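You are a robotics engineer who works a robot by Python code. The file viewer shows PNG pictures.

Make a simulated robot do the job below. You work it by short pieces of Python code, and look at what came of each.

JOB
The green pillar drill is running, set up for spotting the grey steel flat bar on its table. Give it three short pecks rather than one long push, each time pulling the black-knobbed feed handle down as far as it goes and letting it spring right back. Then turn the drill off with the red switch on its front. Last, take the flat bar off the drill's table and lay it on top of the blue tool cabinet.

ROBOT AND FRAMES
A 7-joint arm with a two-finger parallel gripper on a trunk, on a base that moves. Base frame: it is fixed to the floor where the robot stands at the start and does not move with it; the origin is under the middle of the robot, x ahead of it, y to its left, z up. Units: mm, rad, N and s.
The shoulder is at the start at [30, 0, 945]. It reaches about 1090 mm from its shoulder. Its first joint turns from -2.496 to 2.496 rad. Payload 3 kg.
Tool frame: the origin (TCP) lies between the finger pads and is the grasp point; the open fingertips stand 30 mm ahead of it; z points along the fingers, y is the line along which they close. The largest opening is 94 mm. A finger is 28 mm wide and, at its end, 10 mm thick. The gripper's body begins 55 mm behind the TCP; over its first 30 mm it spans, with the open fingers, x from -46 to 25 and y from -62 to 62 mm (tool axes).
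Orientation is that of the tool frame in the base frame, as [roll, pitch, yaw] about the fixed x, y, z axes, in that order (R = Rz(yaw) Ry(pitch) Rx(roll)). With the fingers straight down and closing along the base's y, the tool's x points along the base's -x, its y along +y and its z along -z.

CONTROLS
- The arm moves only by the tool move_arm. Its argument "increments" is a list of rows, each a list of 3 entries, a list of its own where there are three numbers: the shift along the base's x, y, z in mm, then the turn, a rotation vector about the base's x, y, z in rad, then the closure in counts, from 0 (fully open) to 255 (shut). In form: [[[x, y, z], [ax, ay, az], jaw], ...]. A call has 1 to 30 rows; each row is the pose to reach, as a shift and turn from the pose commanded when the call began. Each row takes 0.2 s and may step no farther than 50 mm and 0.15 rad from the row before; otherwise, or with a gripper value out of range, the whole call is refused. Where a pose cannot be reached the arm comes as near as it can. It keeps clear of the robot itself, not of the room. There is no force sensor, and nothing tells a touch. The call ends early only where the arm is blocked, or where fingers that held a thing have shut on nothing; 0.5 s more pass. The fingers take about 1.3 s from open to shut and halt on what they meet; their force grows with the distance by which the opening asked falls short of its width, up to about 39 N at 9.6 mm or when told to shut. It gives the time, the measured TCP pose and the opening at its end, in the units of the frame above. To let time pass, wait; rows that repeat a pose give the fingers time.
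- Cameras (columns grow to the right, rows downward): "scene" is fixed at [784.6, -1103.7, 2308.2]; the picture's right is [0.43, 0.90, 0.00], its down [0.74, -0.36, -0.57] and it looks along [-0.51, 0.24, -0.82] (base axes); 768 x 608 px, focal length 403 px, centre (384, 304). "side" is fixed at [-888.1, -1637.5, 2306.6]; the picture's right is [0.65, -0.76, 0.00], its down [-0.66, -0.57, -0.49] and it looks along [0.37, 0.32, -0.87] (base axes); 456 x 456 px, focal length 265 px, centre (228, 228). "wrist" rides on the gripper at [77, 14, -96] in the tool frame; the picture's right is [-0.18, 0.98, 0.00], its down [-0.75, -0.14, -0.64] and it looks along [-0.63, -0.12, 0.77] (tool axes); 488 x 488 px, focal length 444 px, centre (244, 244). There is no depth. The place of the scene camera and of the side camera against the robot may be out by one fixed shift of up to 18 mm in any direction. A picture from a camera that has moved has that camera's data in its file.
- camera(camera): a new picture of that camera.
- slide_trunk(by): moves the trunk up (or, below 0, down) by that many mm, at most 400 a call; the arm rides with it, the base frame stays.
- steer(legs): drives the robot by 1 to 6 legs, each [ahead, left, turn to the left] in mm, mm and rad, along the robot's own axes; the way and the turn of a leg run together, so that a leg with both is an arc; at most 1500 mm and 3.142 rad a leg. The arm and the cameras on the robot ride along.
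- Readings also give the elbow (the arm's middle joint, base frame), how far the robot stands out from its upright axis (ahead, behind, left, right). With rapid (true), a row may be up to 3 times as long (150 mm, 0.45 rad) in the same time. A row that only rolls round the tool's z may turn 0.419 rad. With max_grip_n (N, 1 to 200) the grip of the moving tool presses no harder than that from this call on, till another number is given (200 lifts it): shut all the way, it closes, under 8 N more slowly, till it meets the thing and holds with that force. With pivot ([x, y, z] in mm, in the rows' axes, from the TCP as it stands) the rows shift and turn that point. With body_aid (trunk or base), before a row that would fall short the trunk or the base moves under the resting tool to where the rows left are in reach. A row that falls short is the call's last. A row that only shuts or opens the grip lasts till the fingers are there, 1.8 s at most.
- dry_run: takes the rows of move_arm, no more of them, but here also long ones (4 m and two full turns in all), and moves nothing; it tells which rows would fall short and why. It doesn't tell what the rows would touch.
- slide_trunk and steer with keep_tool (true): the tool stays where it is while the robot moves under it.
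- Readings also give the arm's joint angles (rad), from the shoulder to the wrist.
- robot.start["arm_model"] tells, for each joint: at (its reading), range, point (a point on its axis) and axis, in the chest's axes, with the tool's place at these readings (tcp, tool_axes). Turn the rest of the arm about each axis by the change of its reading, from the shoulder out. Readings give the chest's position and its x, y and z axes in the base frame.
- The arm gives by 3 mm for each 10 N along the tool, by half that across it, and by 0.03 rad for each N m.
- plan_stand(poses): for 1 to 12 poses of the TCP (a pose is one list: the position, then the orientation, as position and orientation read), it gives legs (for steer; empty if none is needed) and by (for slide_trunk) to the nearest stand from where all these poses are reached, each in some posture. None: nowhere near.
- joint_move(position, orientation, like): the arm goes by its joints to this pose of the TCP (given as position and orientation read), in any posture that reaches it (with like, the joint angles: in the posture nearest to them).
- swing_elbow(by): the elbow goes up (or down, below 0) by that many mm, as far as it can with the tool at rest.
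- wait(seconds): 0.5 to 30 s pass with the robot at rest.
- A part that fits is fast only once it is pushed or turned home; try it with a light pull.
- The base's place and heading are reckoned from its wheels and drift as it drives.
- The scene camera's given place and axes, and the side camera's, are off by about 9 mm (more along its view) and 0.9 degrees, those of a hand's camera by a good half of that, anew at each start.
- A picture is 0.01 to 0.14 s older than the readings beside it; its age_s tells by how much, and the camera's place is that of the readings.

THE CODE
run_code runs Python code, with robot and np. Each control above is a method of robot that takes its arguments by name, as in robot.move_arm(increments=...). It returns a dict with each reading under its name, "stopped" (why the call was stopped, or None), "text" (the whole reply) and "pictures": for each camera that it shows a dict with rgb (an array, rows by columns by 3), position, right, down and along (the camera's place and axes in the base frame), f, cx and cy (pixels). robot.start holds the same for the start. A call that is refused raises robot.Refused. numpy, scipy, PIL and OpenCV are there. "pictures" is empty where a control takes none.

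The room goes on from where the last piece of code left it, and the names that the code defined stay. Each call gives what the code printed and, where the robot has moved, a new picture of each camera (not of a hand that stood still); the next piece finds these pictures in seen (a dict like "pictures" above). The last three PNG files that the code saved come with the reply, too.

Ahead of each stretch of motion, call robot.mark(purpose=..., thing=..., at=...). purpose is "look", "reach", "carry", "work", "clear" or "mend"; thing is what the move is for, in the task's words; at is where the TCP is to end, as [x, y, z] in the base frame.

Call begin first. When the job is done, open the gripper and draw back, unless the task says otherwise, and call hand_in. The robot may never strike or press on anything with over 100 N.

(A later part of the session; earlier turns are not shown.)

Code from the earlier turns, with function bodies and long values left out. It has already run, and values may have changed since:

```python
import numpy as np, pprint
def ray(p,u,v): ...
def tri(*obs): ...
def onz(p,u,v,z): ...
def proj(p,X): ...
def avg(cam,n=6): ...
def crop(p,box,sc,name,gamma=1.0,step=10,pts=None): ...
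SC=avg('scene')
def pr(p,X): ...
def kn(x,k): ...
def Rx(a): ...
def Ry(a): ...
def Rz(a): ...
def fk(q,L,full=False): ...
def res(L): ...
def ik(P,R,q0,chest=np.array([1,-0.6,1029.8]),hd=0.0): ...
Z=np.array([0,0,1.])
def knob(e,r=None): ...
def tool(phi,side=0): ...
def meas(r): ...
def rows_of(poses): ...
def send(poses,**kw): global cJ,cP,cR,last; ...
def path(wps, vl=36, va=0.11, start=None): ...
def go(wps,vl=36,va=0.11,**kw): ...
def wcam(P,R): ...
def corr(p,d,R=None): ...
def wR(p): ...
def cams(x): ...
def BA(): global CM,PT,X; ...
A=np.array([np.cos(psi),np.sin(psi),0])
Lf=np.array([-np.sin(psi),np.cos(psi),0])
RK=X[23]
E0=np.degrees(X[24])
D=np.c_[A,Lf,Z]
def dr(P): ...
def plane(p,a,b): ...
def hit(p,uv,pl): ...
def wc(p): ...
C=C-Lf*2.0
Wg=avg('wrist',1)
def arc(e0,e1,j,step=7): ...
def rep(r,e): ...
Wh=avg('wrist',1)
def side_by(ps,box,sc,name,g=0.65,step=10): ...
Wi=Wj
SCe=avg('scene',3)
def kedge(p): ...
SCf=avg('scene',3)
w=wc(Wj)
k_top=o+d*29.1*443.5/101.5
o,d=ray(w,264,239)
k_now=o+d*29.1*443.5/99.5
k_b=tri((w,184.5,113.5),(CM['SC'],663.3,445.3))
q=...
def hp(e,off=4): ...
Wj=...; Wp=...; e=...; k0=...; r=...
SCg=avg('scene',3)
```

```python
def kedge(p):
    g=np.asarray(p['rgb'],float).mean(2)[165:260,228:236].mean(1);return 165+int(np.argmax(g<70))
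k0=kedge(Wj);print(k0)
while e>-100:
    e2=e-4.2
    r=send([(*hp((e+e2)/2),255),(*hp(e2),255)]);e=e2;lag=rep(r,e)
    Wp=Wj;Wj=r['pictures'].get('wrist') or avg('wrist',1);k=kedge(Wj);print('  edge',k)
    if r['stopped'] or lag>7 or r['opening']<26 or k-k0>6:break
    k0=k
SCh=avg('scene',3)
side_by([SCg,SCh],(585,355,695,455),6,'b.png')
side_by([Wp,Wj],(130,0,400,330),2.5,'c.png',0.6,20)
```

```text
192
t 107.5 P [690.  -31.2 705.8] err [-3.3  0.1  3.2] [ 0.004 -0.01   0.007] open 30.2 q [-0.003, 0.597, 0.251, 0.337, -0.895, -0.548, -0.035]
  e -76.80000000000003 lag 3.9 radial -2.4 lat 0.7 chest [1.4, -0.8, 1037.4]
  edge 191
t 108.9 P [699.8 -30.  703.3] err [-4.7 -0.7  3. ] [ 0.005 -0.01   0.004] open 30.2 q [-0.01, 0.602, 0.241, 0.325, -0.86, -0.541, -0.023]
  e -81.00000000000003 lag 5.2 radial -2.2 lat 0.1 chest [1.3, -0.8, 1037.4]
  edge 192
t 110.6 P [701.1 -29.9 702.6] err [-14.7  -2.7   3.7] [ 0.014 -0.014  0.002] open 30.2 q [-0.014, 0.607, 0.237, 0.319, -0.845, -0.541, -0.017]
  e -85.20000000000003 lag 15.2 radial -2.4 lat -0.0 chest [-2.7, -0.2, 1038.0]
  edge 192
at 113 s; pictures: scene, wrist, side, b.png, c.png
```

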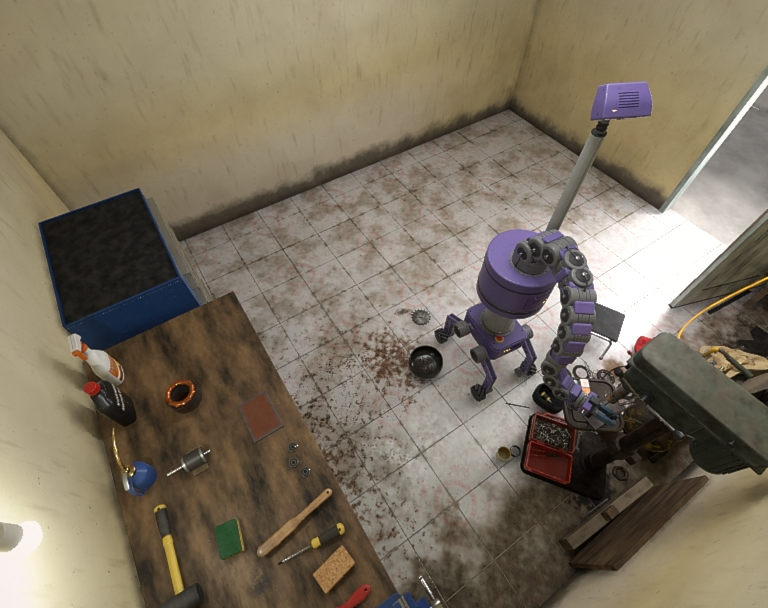

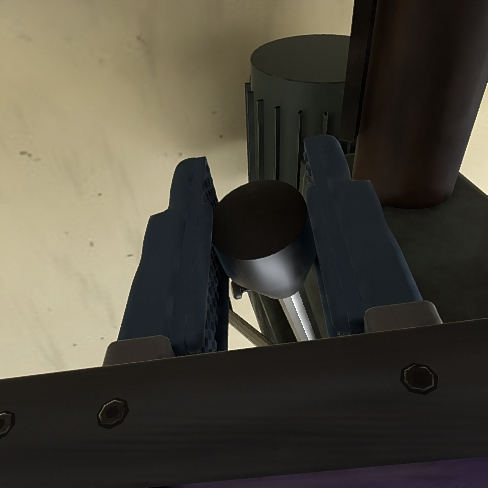

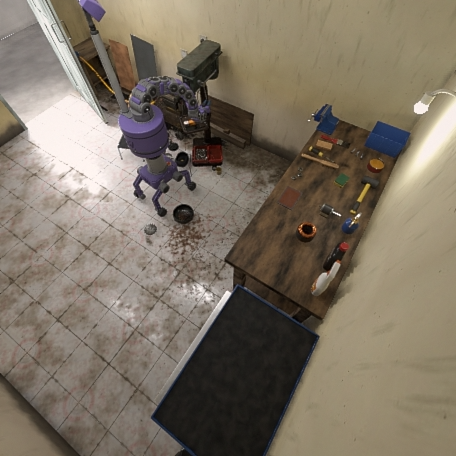

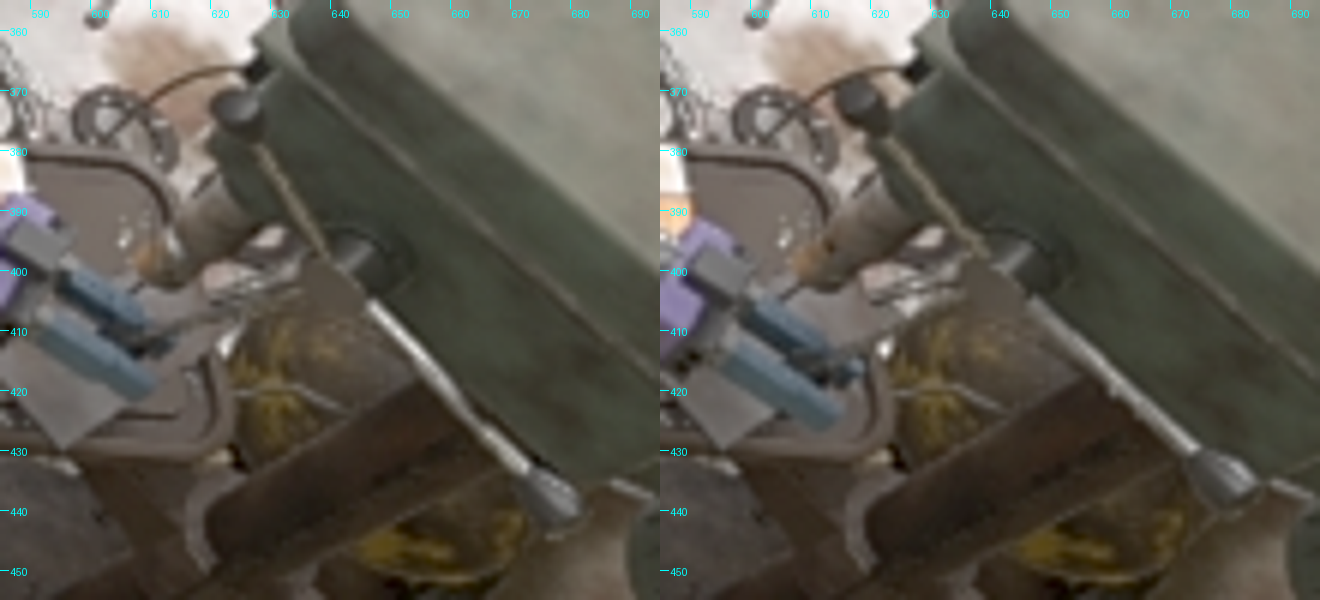

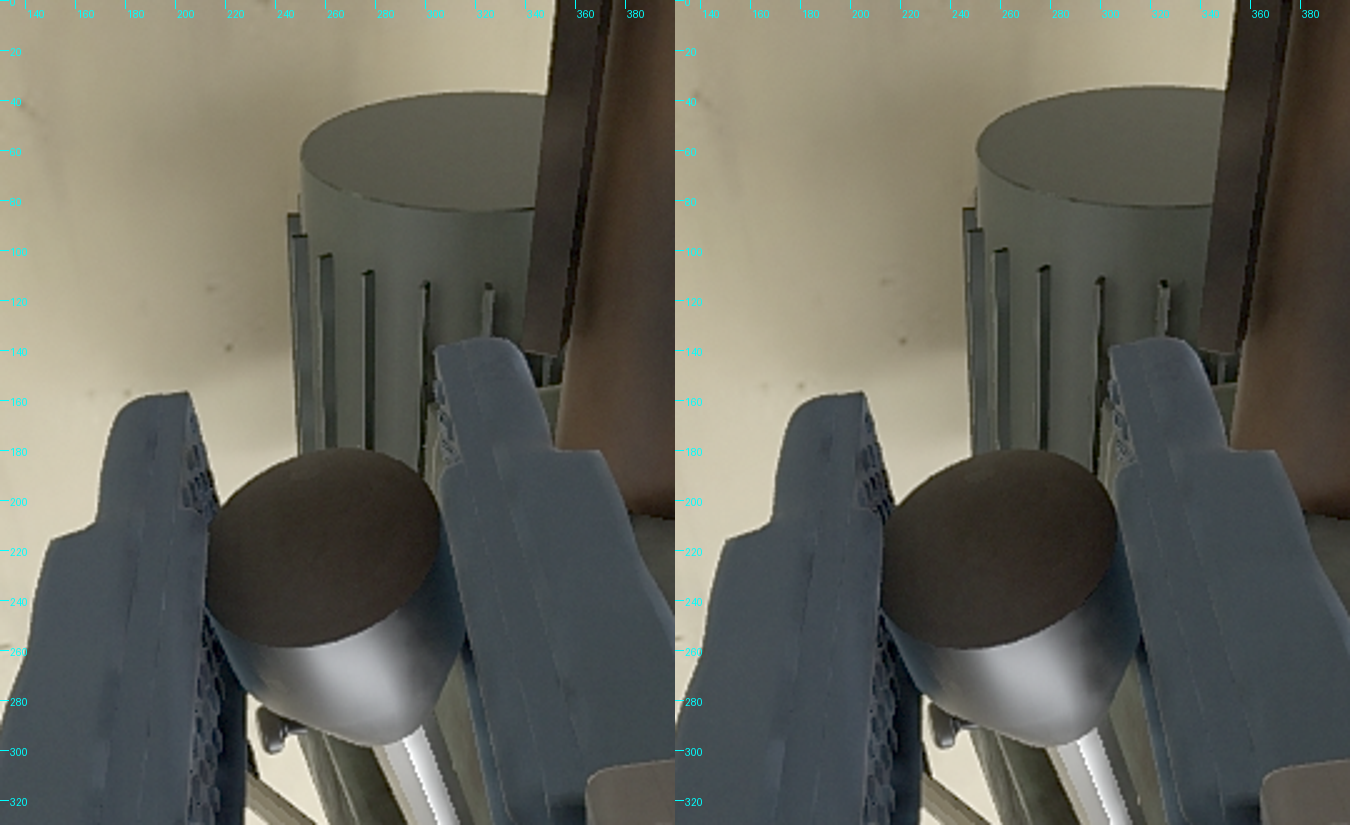

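```python
ER=-12
robot.mark(purpose='work',thing='black-knobbed feed handle',at=hp(ER)[0].round().tolist())
r=send(arc(e,ER,255,step=11));rep(r,ER)
if not r['stopped']:
    robot.mark(purpose='clear',thing='black-knobbed feed handle',at=hp(ER)[0].round().tolist())
    r=send([(*hp(ER),122)]);e=ER
SCi=avg('scene',3);W4=avg('wrist',2)
side_by([SC,SCi],(555,335,695,455),5,'b.png')
```

```text
t 115.4 P [571.8 -52.3 824.5] err [-2.7  0.4  0.3] [ 0.001 -0.004  0.005] open 29.7 q [0.337, 0.393, 0.45, 0.553, -1.382, -0.346, -0.38]
  e -12 lag 0.8 radial 2.4 lat 0.8 chest [2.2, 0.4, 1033.1]
t 116.5 P [572.4 -54.6 824. ] err [-2.1 -1.9 -0.2] [ 0.004 -0.001 -0.001] open 48.7 q [0.335, 0.394, 0.454, 0.553, -1.379, -0.346, -0.382]
at 119 s; pictures: scene, wrist, side, b.png
```

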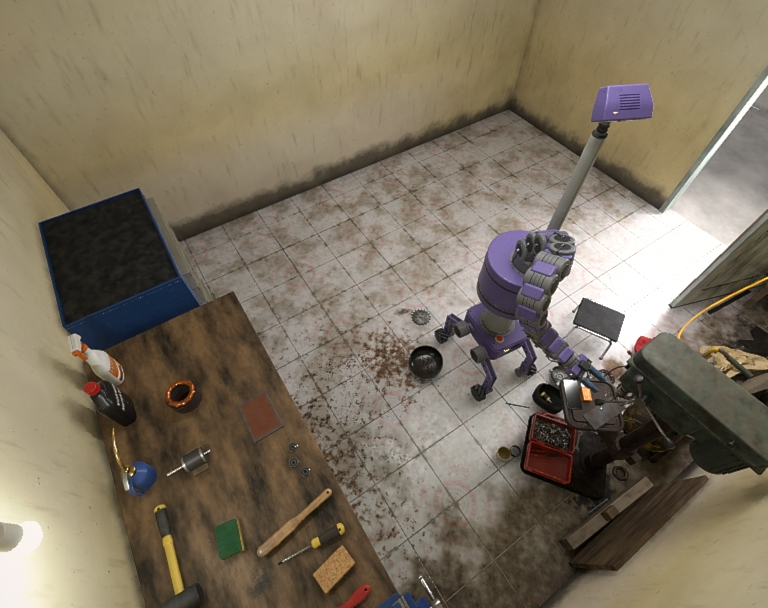

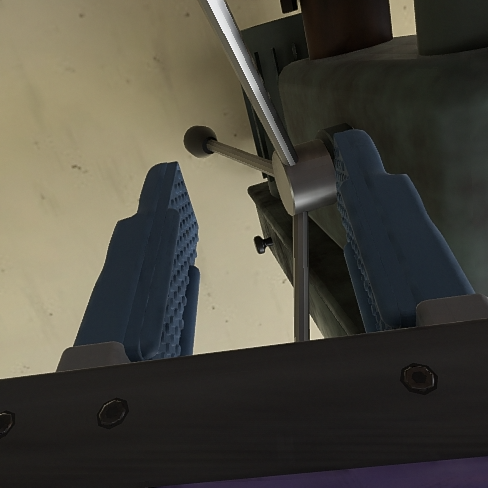

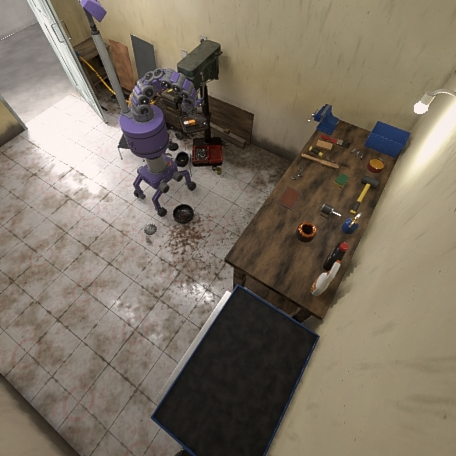

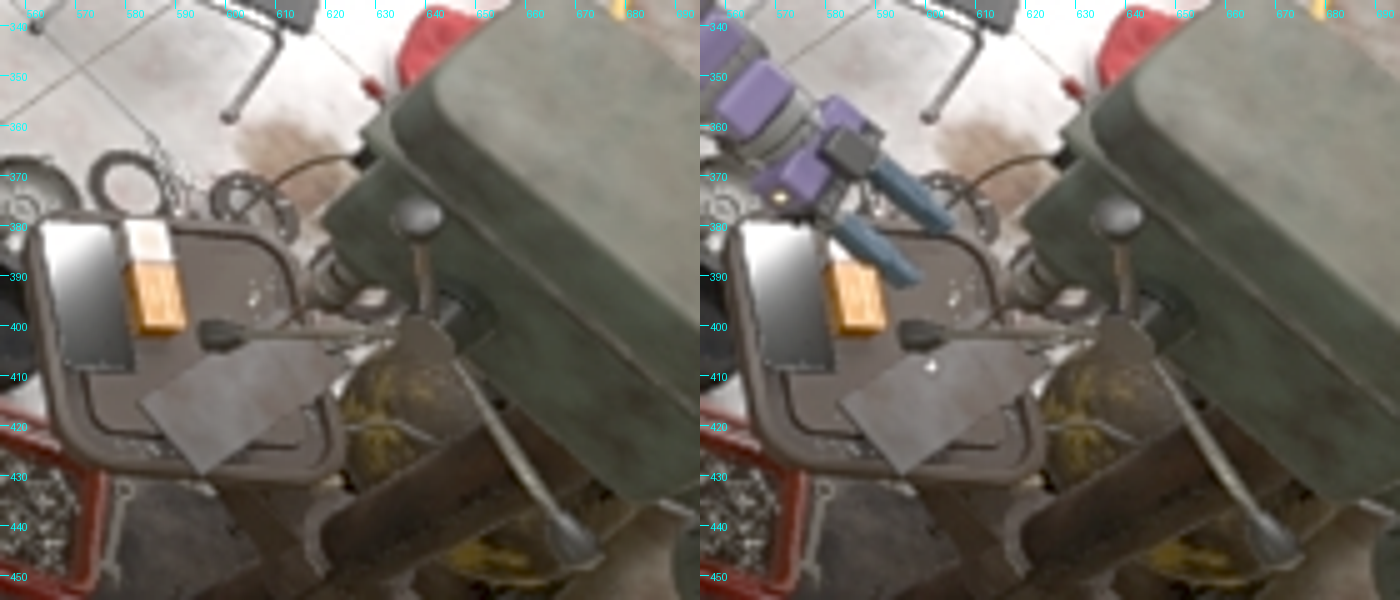

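```python
EB=-83
def peck():
    robot.mark(purpose='reach',thing='black-knobbed feed handle',at=hp(E0)[0].round().tolist())
    r=send(arc(ER,E0,122,step=11)+[(*hp(E0),255)]);rep(r,E0)
    if r['stopped'] or not 26<r['opening']<33:return False
    robot.mark(purpose='work',thing='black-knobbed feed handle',at=hp(EB)[0].round().tolist())
    es=[60,52]+list(np.linspace(42,-62,11))+[-70,-76,-80,EB]
    r=send([(*hp(x),255) for x in es]);rep(r,EB)
    global bot;bot=r
    if r['stopped'] or r['opening']<26:return False
    robot.mark(purpose='work',thing='black-knobbed feed handle',at=hp(ER)[0].round().tolist())
    r=send(arc(EB,ER,255,step=12)+[(*hp(ER),122)]);rep(r,ER)
    return not r['stopped']
print(peck(),bot['pictures'].keys())
SCj=avg('scene',3)
side_by([SCi,SCj],(555,335,695,455),5,'b.png')
if 'wrist' in bot['pictures']:side_by([Wj,bot['pictures']['wrist']],(130,0,400,330),2.5,'c.png',0.6,20)
if 'scene' in bot['pictures']:side_by([SCh,bot['pictures']['scene']],(585,355,695,455),6,'a.png')
```

```text
t 123.0 P [ 660.8  -37.9 1008.7] err [-1.1 -1.   3.7] [-0.002 -0.     0.   ] open 29.4 q [-0.239, 0.159, 0.578, 0.386, -0.614, 0.138, -0.469]
  e 64.52145023146223 lag 0.5 radial 3.9 lat -0.8 chest [2.2, 0.0, 1034.1]
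t 127.0 P [701.1 -28.6 704.1] err [-8.8 -0.3  4.5] [ 0.01  -0.013  0.006] open 30.2 q [-0.038, 0.602, 0.257, 0.321, -0.864, -0.541, -0.009]
  e -83 lag 9.2 radial -3.4 lat 1.3 chest [0.9, -0.8, 1033.0]
t 130.0 P [572.9 -51.8 823. ] err [-1.6  0.9 -1.2] [ 0.005 -0.003 -0.001] open 49.0 q [0.307, 0.394, 0.499, 0.55, -1.428, -0.332, -0.387]
  e -12 lag -0.9 radial 1.6 lat 1.1 chest [3.4, -1.9, 1033.7]
True dict_keys([])
at 132 s; pictures: scene, wrist, side, b.png
```

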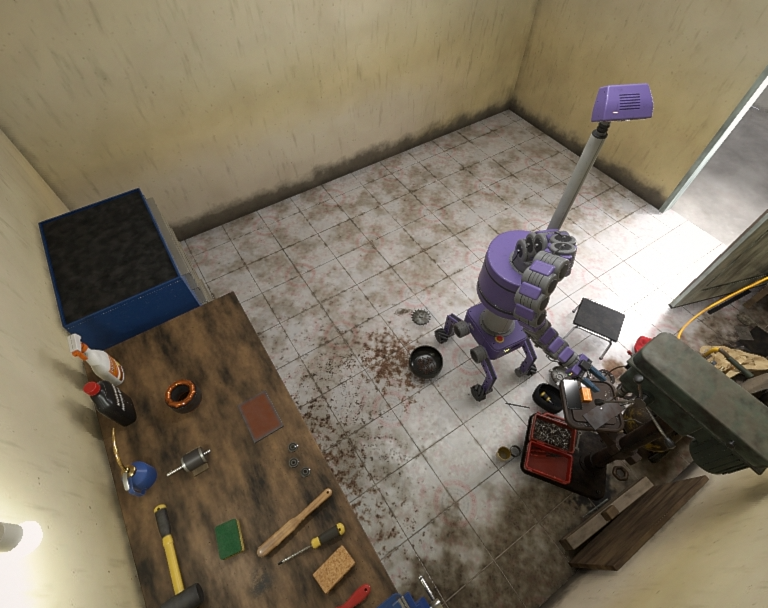

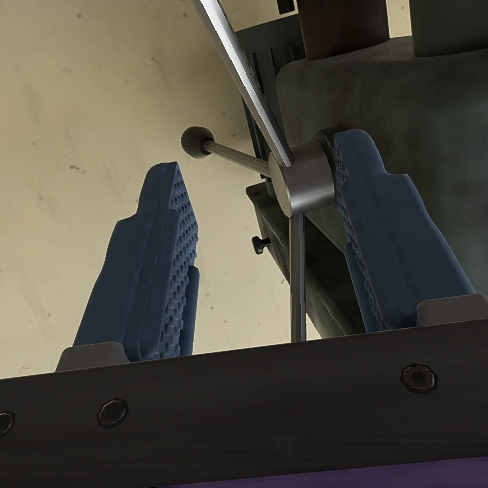

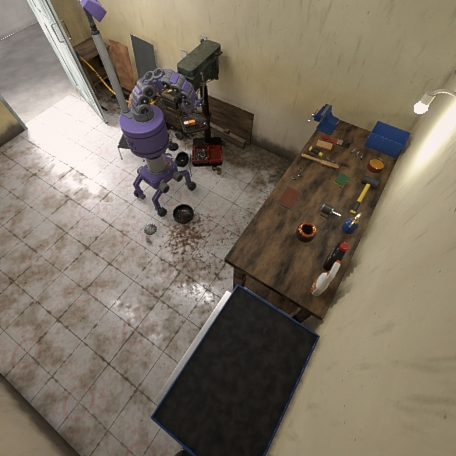

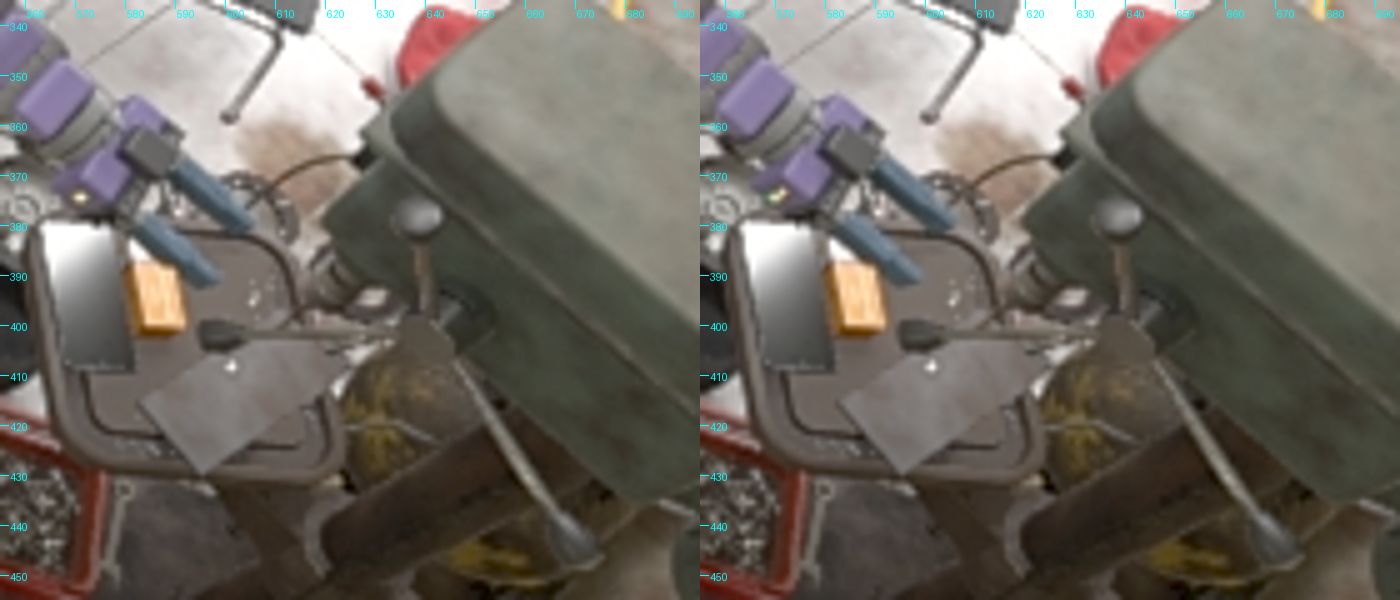

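```python
print(peck())
SCk=avg('scene',3);r=last
side_by([SCj,SCk],(555,335,695,455),5,'b.png')
side_by([SC,SCk],(615,340,645,372),22,'a.png',0.8,5)
```

```text
t 135.4 P [ 659.8  -36.9 1006.7] err [-2.1  0.   1.7] [0.003 0.003 0.003] open 29.2 q [-0.234, 0.161, 0.576, 0.386, -0.597, 0.138, -0.483]
  e 64.52145023146223 lag -1.1 radial 2.5 lat 0.4 chest [2.1, -0.3, 1034.0]
t 139.5 P [701.8 -27.8 704.7] err [-8.1  0.5  5.1] [ 0.007 -0.009  0.01 ] open 30.2 q [-0.026, 0.6, 0.251, 0.321, -0.873, -0.538, -0.012]
  e -83 lag 8.4 radial -4.1 lat 1.9 chest [-0.6, -0.5, 1031.8]
t 141.9 P [574.7 -57.  825.6] err [ 0.2 -4.3  1.4] [ 0.003 -0.003 -0.005] open 49.0 q [0.346, 0.391, 0.433, 0.555, -1.354, -0.353, -0.375]
  e -12 lag 1.5 radial 0.2 lat -4.3 chest [2.6, -1.7, 1033.3]
True
at 144 s; pictures: scene, wrist, side, b.png, a.png
```

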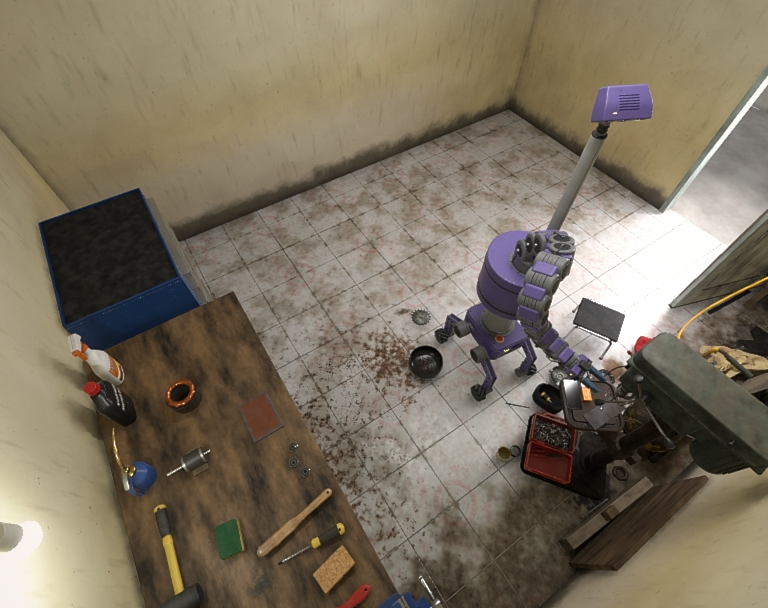

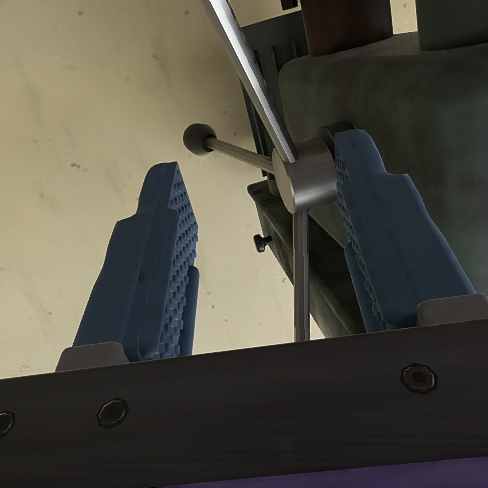

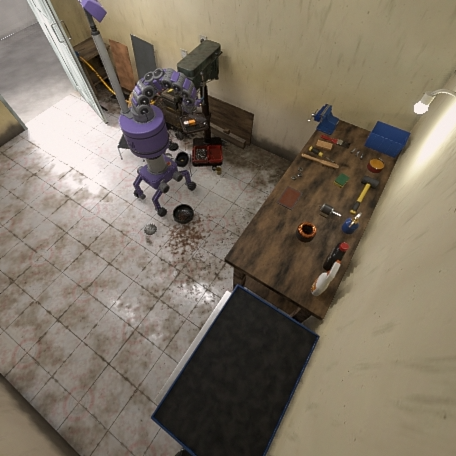

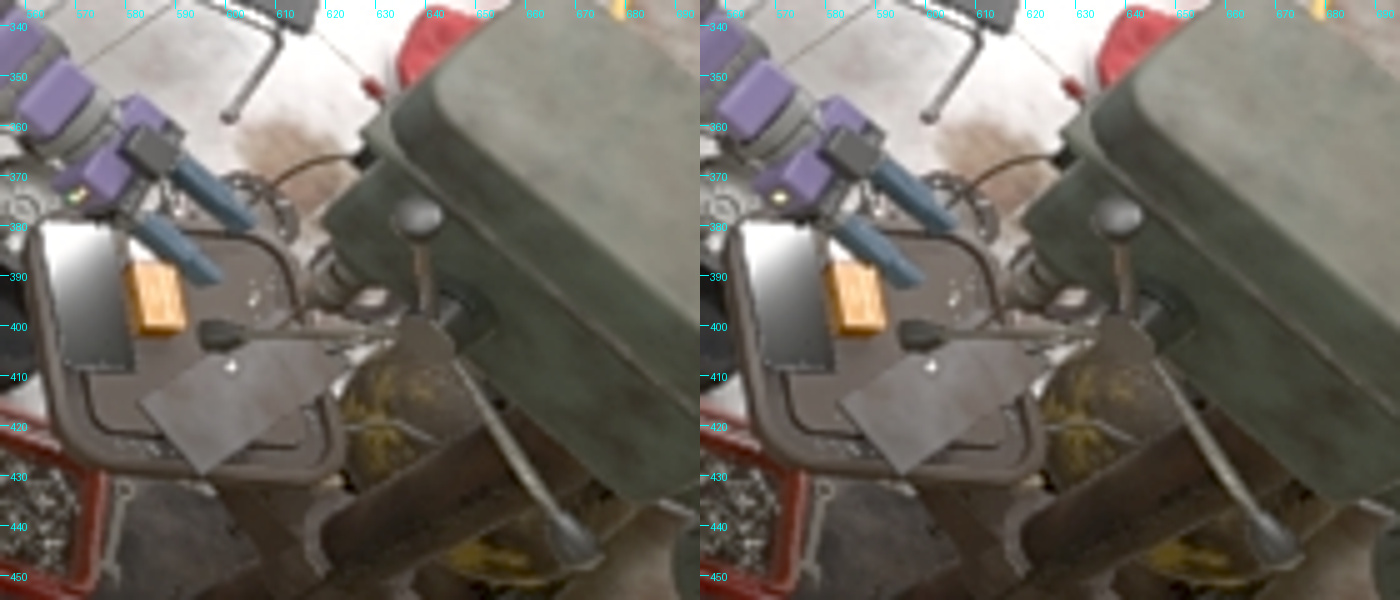

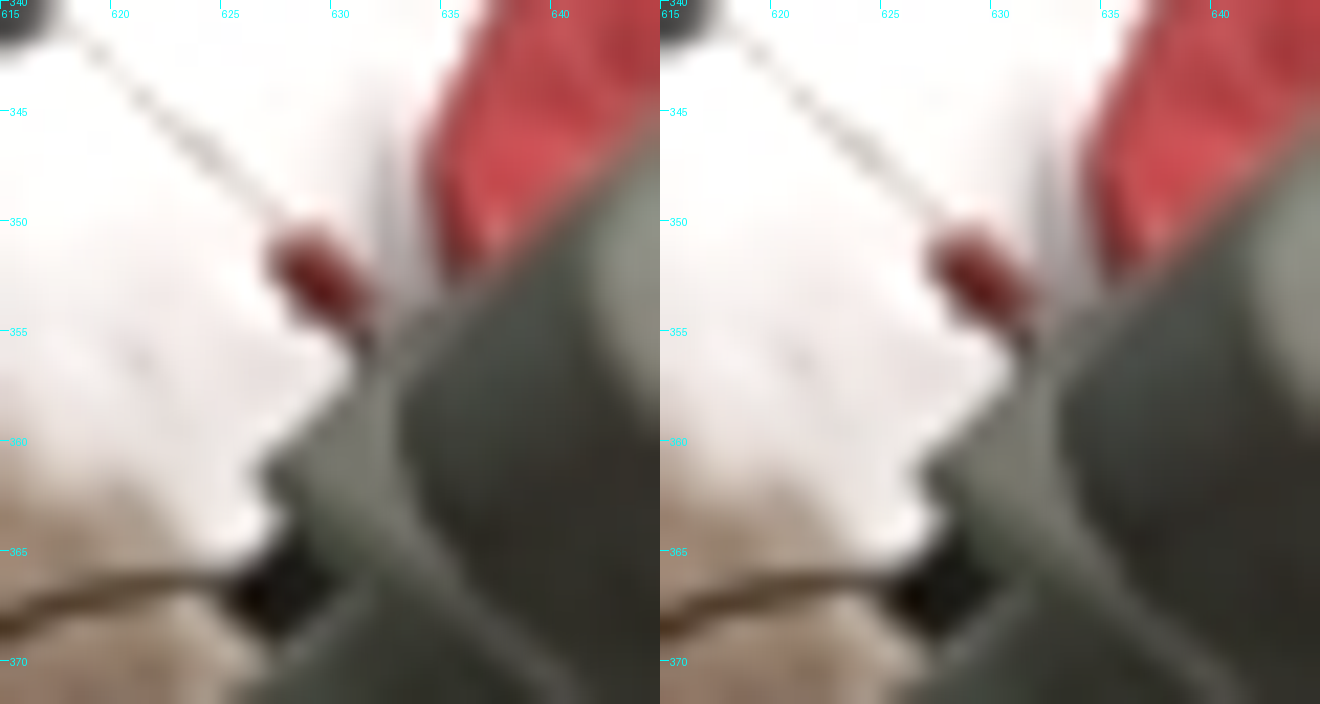

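```python
def wd(a,l,z): return C*[1,1,0]+D@np.array([a,l,z],float)
SW=PT['sw'];print(dr(SW))
Rp=tool(48,5);Pp=SW-Rp[:,2]*95+Z*10
print(proj(wc(wcam(Pp,Rp)),SW),dr(Pp))
pp=path([(wd(-205,35,890),tool(30,11),190),(Pp,Rp,250)],vl=32)
q=np.array(r['joint angles'])
for P,R,j in pp:q,er=ik(P,R,q,np.array(r['chest position']));print(dr(P+30*R[:,2]),q.round(2),round(er,1))
t=robot.dry_run(increments=rows_of(pp))['text'];print(t)
if t.startswith('every row'):
    robot.mark(purpose='reach',thing='red switch',at=(SW-Rp[:,2]*25+Z*15).round().tolist())
    r=send(pp);W5=avg('wrist',3);r5=r
    crop(wc(W5),(100,0,420,240),4,'a.png',0.6,20,pts=[SW])
```

```text
[-150.3  143.3  909. ]
[250.5  83.8] [-213.6  135.   989.3]
[-141.1    9.7  825. ] [ 0.37  0.38  0.43  0.57 -1.31 -0.33 -0.43] 0.0
[-157.1   18.8  841.9] [ 0.43  0.34  0.41  0.61 -1.18 -0.3  -0.53] 0.0
[-173.    32.1  862.6] [ 0.46  0.3   0.38  0.64 -0.98 -0.28 -0.61] 0.0
[-182.3   46.2  883.1] [ 0.41  0.24  0.18  0.65 -0.83 -0.31 -0.26] 12.3
[-188.6   63.1  903.6] [ 0.33  0.2   0.13  0.65 -0.74 -0.27 -0.1 ] 22.3
[-193.2   83.4  923.8] [ 0.22  0.15  0.09  0.65 -0.64 -0.23  0.05] 25.3
[-195.2  106.6  943.7] [ 0.1   0.11  0.05  0.65 -0.53 -0.18  0.16] 20.6
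[-194.7  126.9  959.4] [-0.01  0.09  0.03  0.65 -0.42 -0.15  0.2 ] 11.2
[-193.6  137.6  967.1] [-0.06  0.08  0.02  0.65 -0.36 -0.14  0.21] 4.6
would fall short: row 3, 4, 5, 6, 7, 8, 9 (row 3: joint 4 at its end (1 is at the shoulder); short by 4.0 mm and 0.017 rad; the last pose is in reach with the trunk moved by 250.0 mm; with body_aid the robot looks for a place from which the rows are in reach)
at 146 s; pictures: scene, wrist, side
```

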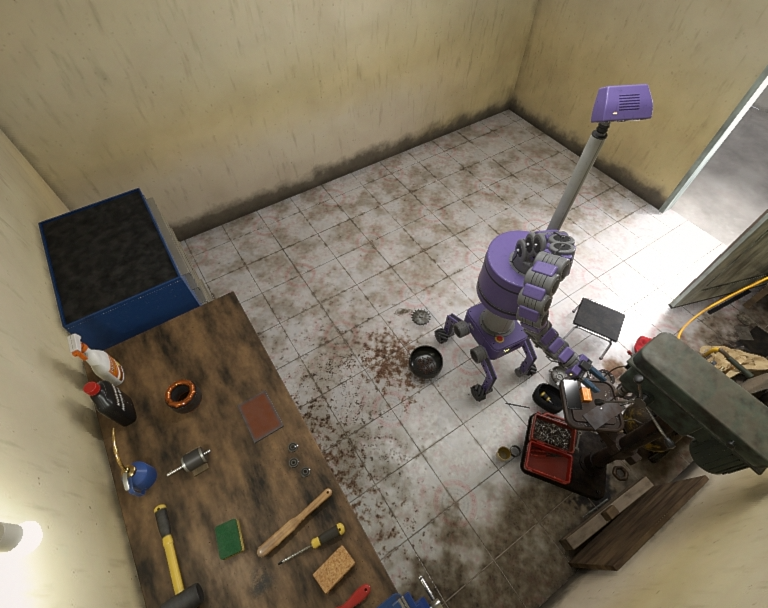

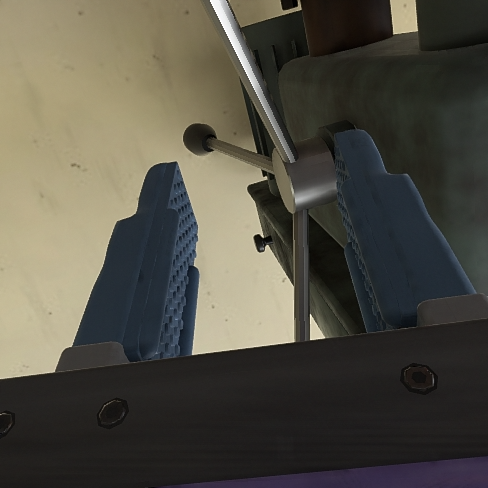

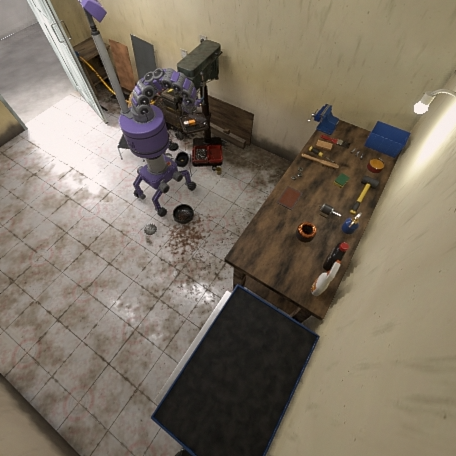

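```python
Rp=tool(57,4);Pp=SW-Rp[:,2]*92+Z*4-A*8
print(proj(wc(wcam(Pp,Rp)),SW),dr(Pp))
pp=path([(wd(-192,35,895),tool(46,11),190),(Pp,Rp,250)],vl=32)
q=np.array(r['joint angles'])
for P,R,j in pp:q,er=ik(P,R,q,np.array(r['chest position']));print(dr(P+30*R[:,2]),q.round(2),round(er,1))
for dz in (15,-10,-30):q,er=ik(SW-Rp[:,2]*30+Z*dz,Rp,q,np.array(r['chest position']));print(dz,q.round(2),round(er,1))
t=robot.dry_run(increments=rows_of(pp))['text'];print(t)
if t.startswith('every row'):
    robot.mark(purpose='reach',thing='red switch',at=(SW-Rp[:,2]*25+Z*15).round().tolist())
    r=send(pp);W5=avg('wrist',3);r5=r
    crop(wc(W5),(100,0,420,240),4,'a.png',0.6,20,pts=[SW])
```

```text
[255.1 109.8] [-208.3  136.9  990. ]
[-135.8    6.6  819.6] [ 0.35  0.38  0.43  0.56 -1.31 -0.33 -0.39] 0.0
[-142.2    9.5  826.8] [ 0.37  0.35  0.42  0.58 -1.21 -0.29 -0.42] 0.0
[-150.    15.4  837.4] [ 0.37  0.31  0.4   0.6  -1.05 -0.25 -0.45] 0.0
[-157.8   23.5  849.5] [ 0.35  0.27  0.36  0.61 -0.88 -0.22 -0.45] 0.0
[-165.6   33.   863. ] [ 0.31  0.24  0.33  0.61 -0.73 -0.17 -0.41] 0.0
[-173.2   43.5  878. ] [ 0.26  0.2   0.29  0.61 -0.6  -0.14 -0.36] 0.0
[-178.9   58.7  895.8] [ 0.21  0.17  0.24  0.62 -0.47 -0.13 -0.32] 0.0
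[-183.6   79.6  915.6] [ 0.13  0.14  0.19  0.62 -0.34 -0.11 -0.27] 0.0
[-187.7  104.9  937.1] [ 0.03  0.11  0.14  0.62 -0.22 -0.08 -0.2 ] 0.0
[-190.6  127.3  955.4] [-0.06  0.09  0.1   0.61 -0.12 -0.05 -0.13] 0.0
[-192.   138.9  964.9] [-0.1   0.08  0.08  0.61 -0.08 -0.03 -0.1 ] 0.0
15 [-0.13  0.14  0.08  0.57 -0.08 -0.05 -0.09] 0.0
-10 [-0.13  0.16  0.08  0.58 -0.08 -0.08 -0.1 ] 0.0
-30 [-0.13  0.18  0.08  0.58 -0.09 -0.1  -0.1 ] 0.0
every row is in reach
t 151.6 P [502.8  78.1 991.2] err [-0.5  3.6  1.2] [ 0.005  0.001 -0.004] open 2.9 q [-0.108, 0.082, 0.082, 0.607, 0.045, -0.033, -0.216]
at 153 s; pictures: scene, wrist, side, a.png
```

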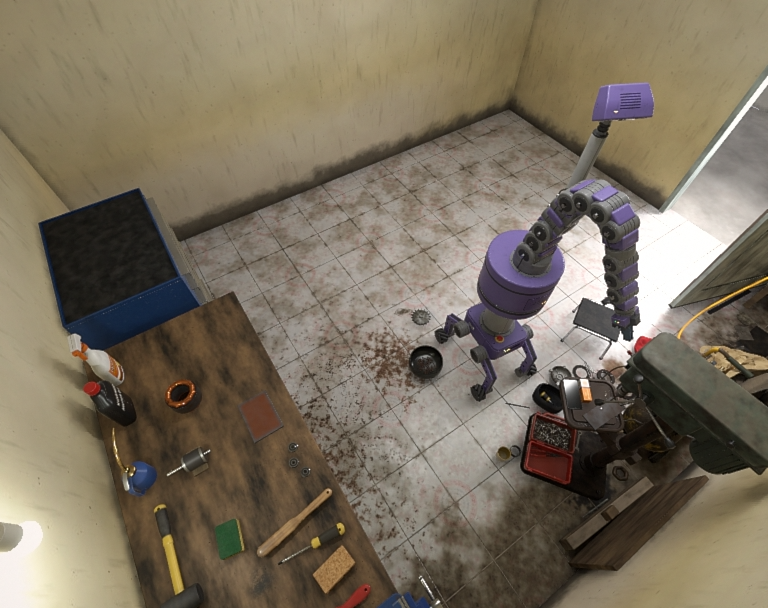

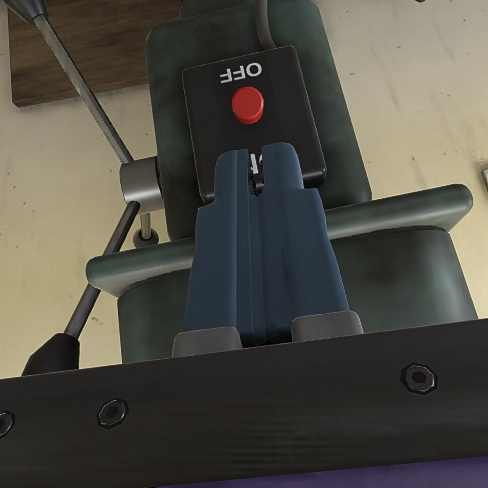

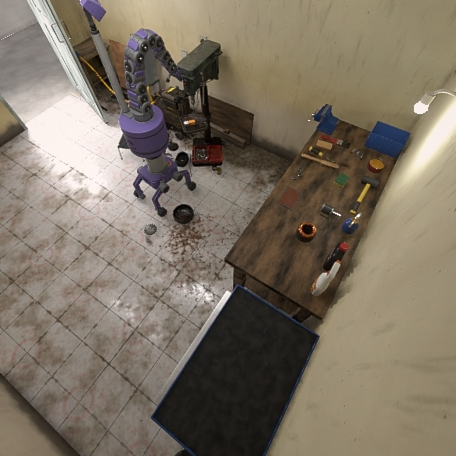

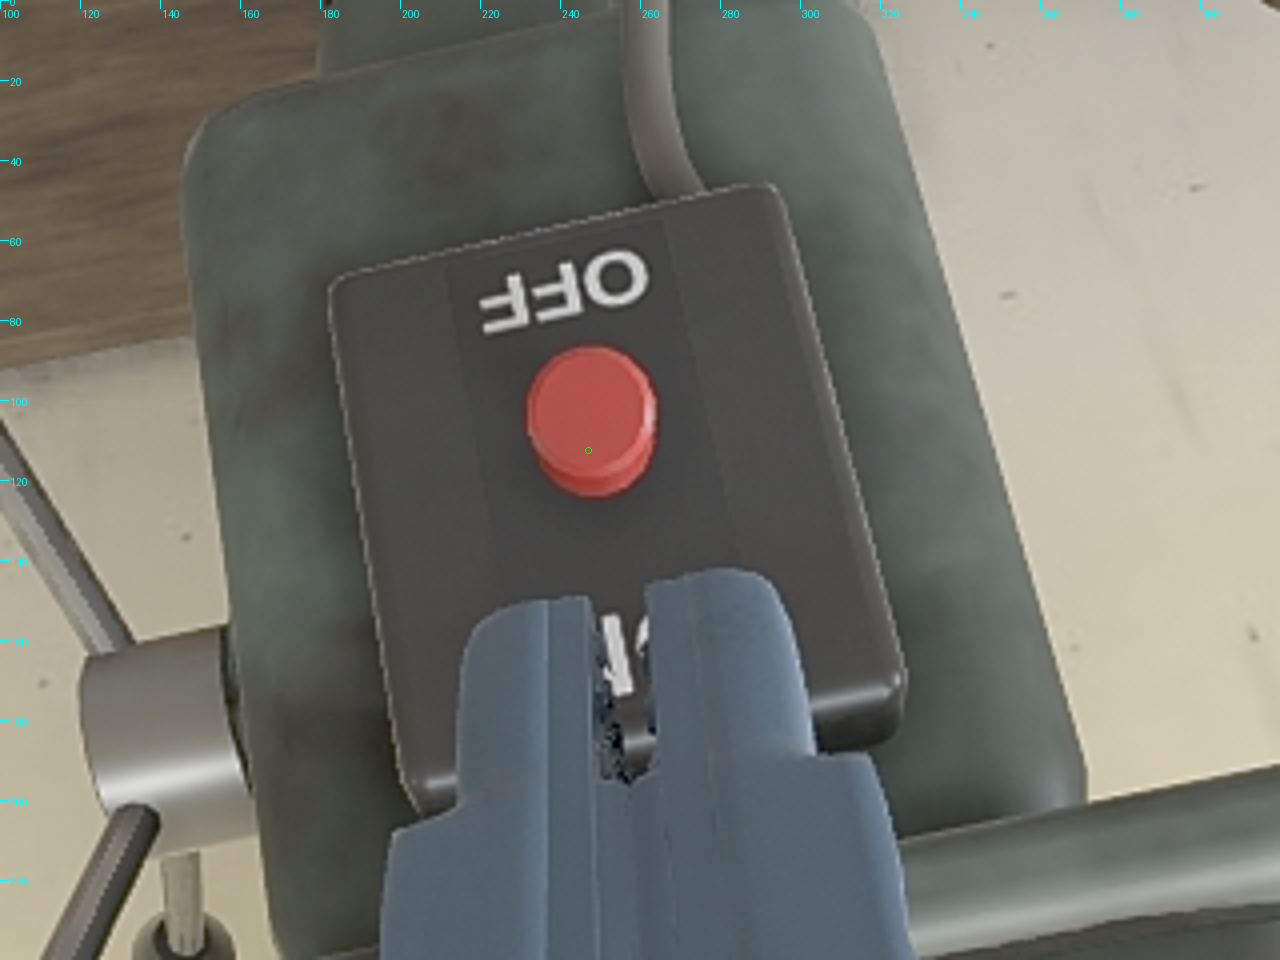

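```python
w5=wc(W5)
t=tri((w5,247.8,103),(CM['SC'],628.2,351.3),(CM['SD'],183.7,83.5));print('tip',t,dr(t[0]));TIP=t[0]
t=tri((w5,183,70),(CM['W1'],373,162),(CM['SC'],625.3,367));print('box corner',t,dr(t[0]))
for af in (dr(t[0])[0],):
    pl=(A,A@wd(af,0,0));print([dr(hit(w5,uv,pl)) for uv in[(182.5,70),(295,45.5),(326,170),(201,197),(250,120)]])
pl=(A,A@TIP);print('tip on ray',dr(hit(w5,(247.8,103),pl)),dr(w5['position']))
print('hub check',proj(w5,PT['hub']),proj(w5,PT['k2']),proj(w5,PT['k1']))
print('rim front',dr(onz(w5,88,262,960)),dr(onz(w5,465,186,960)))
SCl=avg('scene',4)
P,R=meas(r)
crop(dict(CM['SC'],rgb=SCl['rgb']),(600,300,660,375),14,'a.png',0.7,5,pts=[P+R@[14,0,30],P+R@[-14,0,30],TIP])
# is the spindle's turning visible?
fr=[np.asarray(robot.camera(camera='scene')['pictures']['scene']['rgb'],float) for i in range(4)]
side_by([dict(rgb=f) for f in fr],(605,380,635,405),11,'b.png',0.7,5)
```

```text
tip (array([553.5,  91. , 910.2]), [1.8, 0.3, 2.0]) [-156.   144.2  910.2]
box corner (array([590.2,  68.7, 858.3]), [3.2, 0.7, 3.3]) [-123.8  115.8  858.3]
[array([-123.8,  113. ,  855.3]), array([-123.8,  176.6,  856.1]), array([-123.8,  176. ,  933.2]), array([-123.8,  112.2,  933.5]), array([-123.8,  144.2,  896. ])]
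tip on ray [-156.   144.4  907.9] [-327.4  141.9 1027.7]
hub check [133.5 189.2] [148.7 240.8] [ 23.6 -13.9]
rim front [-136.5   56.8  960. ] [-135.  232.  960.]
at 159 s; pictures: a.png, b.png
```

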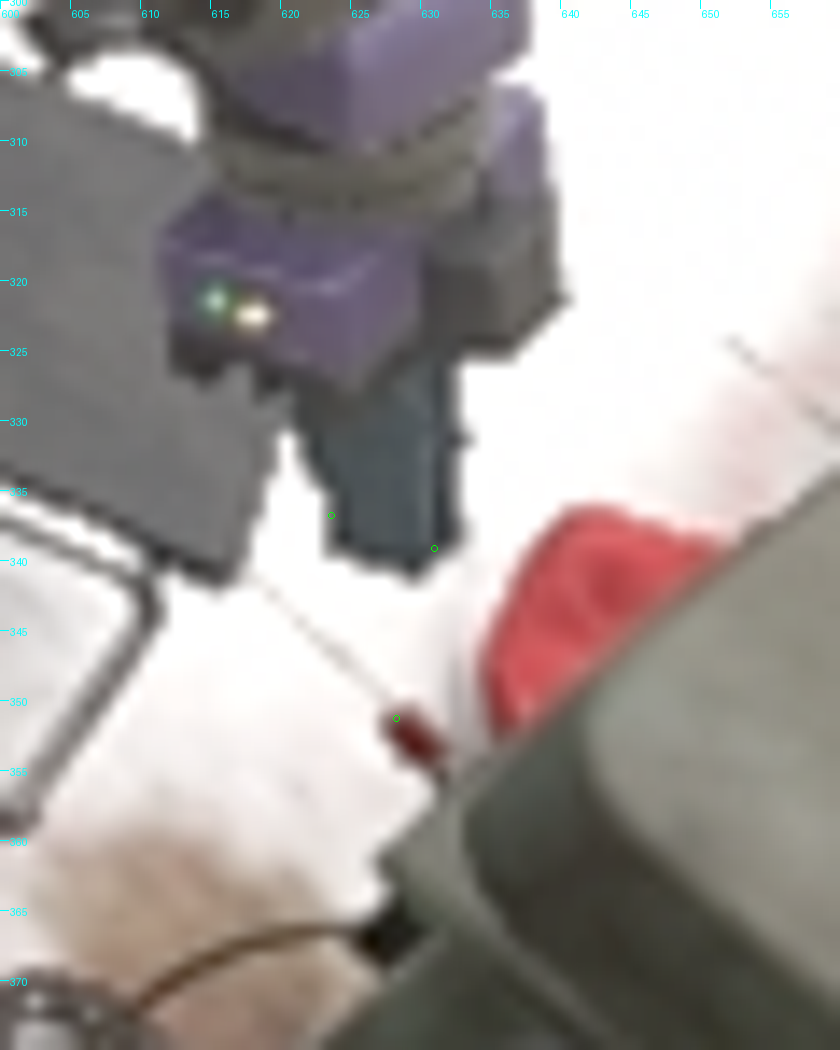

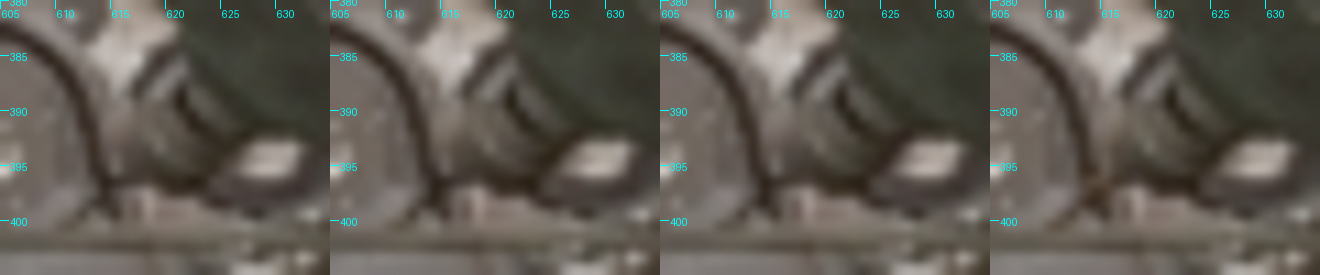

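```python
Rs=tool(51,2)
def tp(a,z,R=Rs): return (wd(a,143.3,z)-R[:,2]*30,R,250)
pp=[tp(-182,959,tool(55,3.5)),tp(-165,948,tool(53,3)),tp(-151,936),tp(-144,927)]
p2=[tp(-142,919),tp(-142,911),tp(-142,904),tp(-142,899.5)]
t=robot.dry_run(increments=rows_of(pp+p2))['text'];print(t)
if t.startswith('every row'):
    robot.mark(purpose='work',thing='red switch',at=p2[-1][0].round().tolist())
    r=send(pp+p2);W6=avg('wrist',2);SCm=avg('scene',3)
    P,R=meas(r);print(dr(P+30*R[:,2]))
    crop(wc(W6),(100,0,420,240),4,'a.png',0.6,20,pts=[wd(-156,144.3,882),wd(-158.5,144.3,895)])
    side_by([SCl,SCm],(605,330,650,375),14,'b.png',0.7,5)
```

```text
every row is in reach
t 163.0 P [546.1  89.7 929.9] err [-2.9  1.5  7.1] [ 0.002 -0.004 -0.   ] open 2.8 q [-0.148, 0.162, 0.087, 0.602, 0.031, -0.147, -0.213]
[-144.5  145.3  906.7]
at 166 s; pictures: scene, wrist, side, a.png, b.png
```

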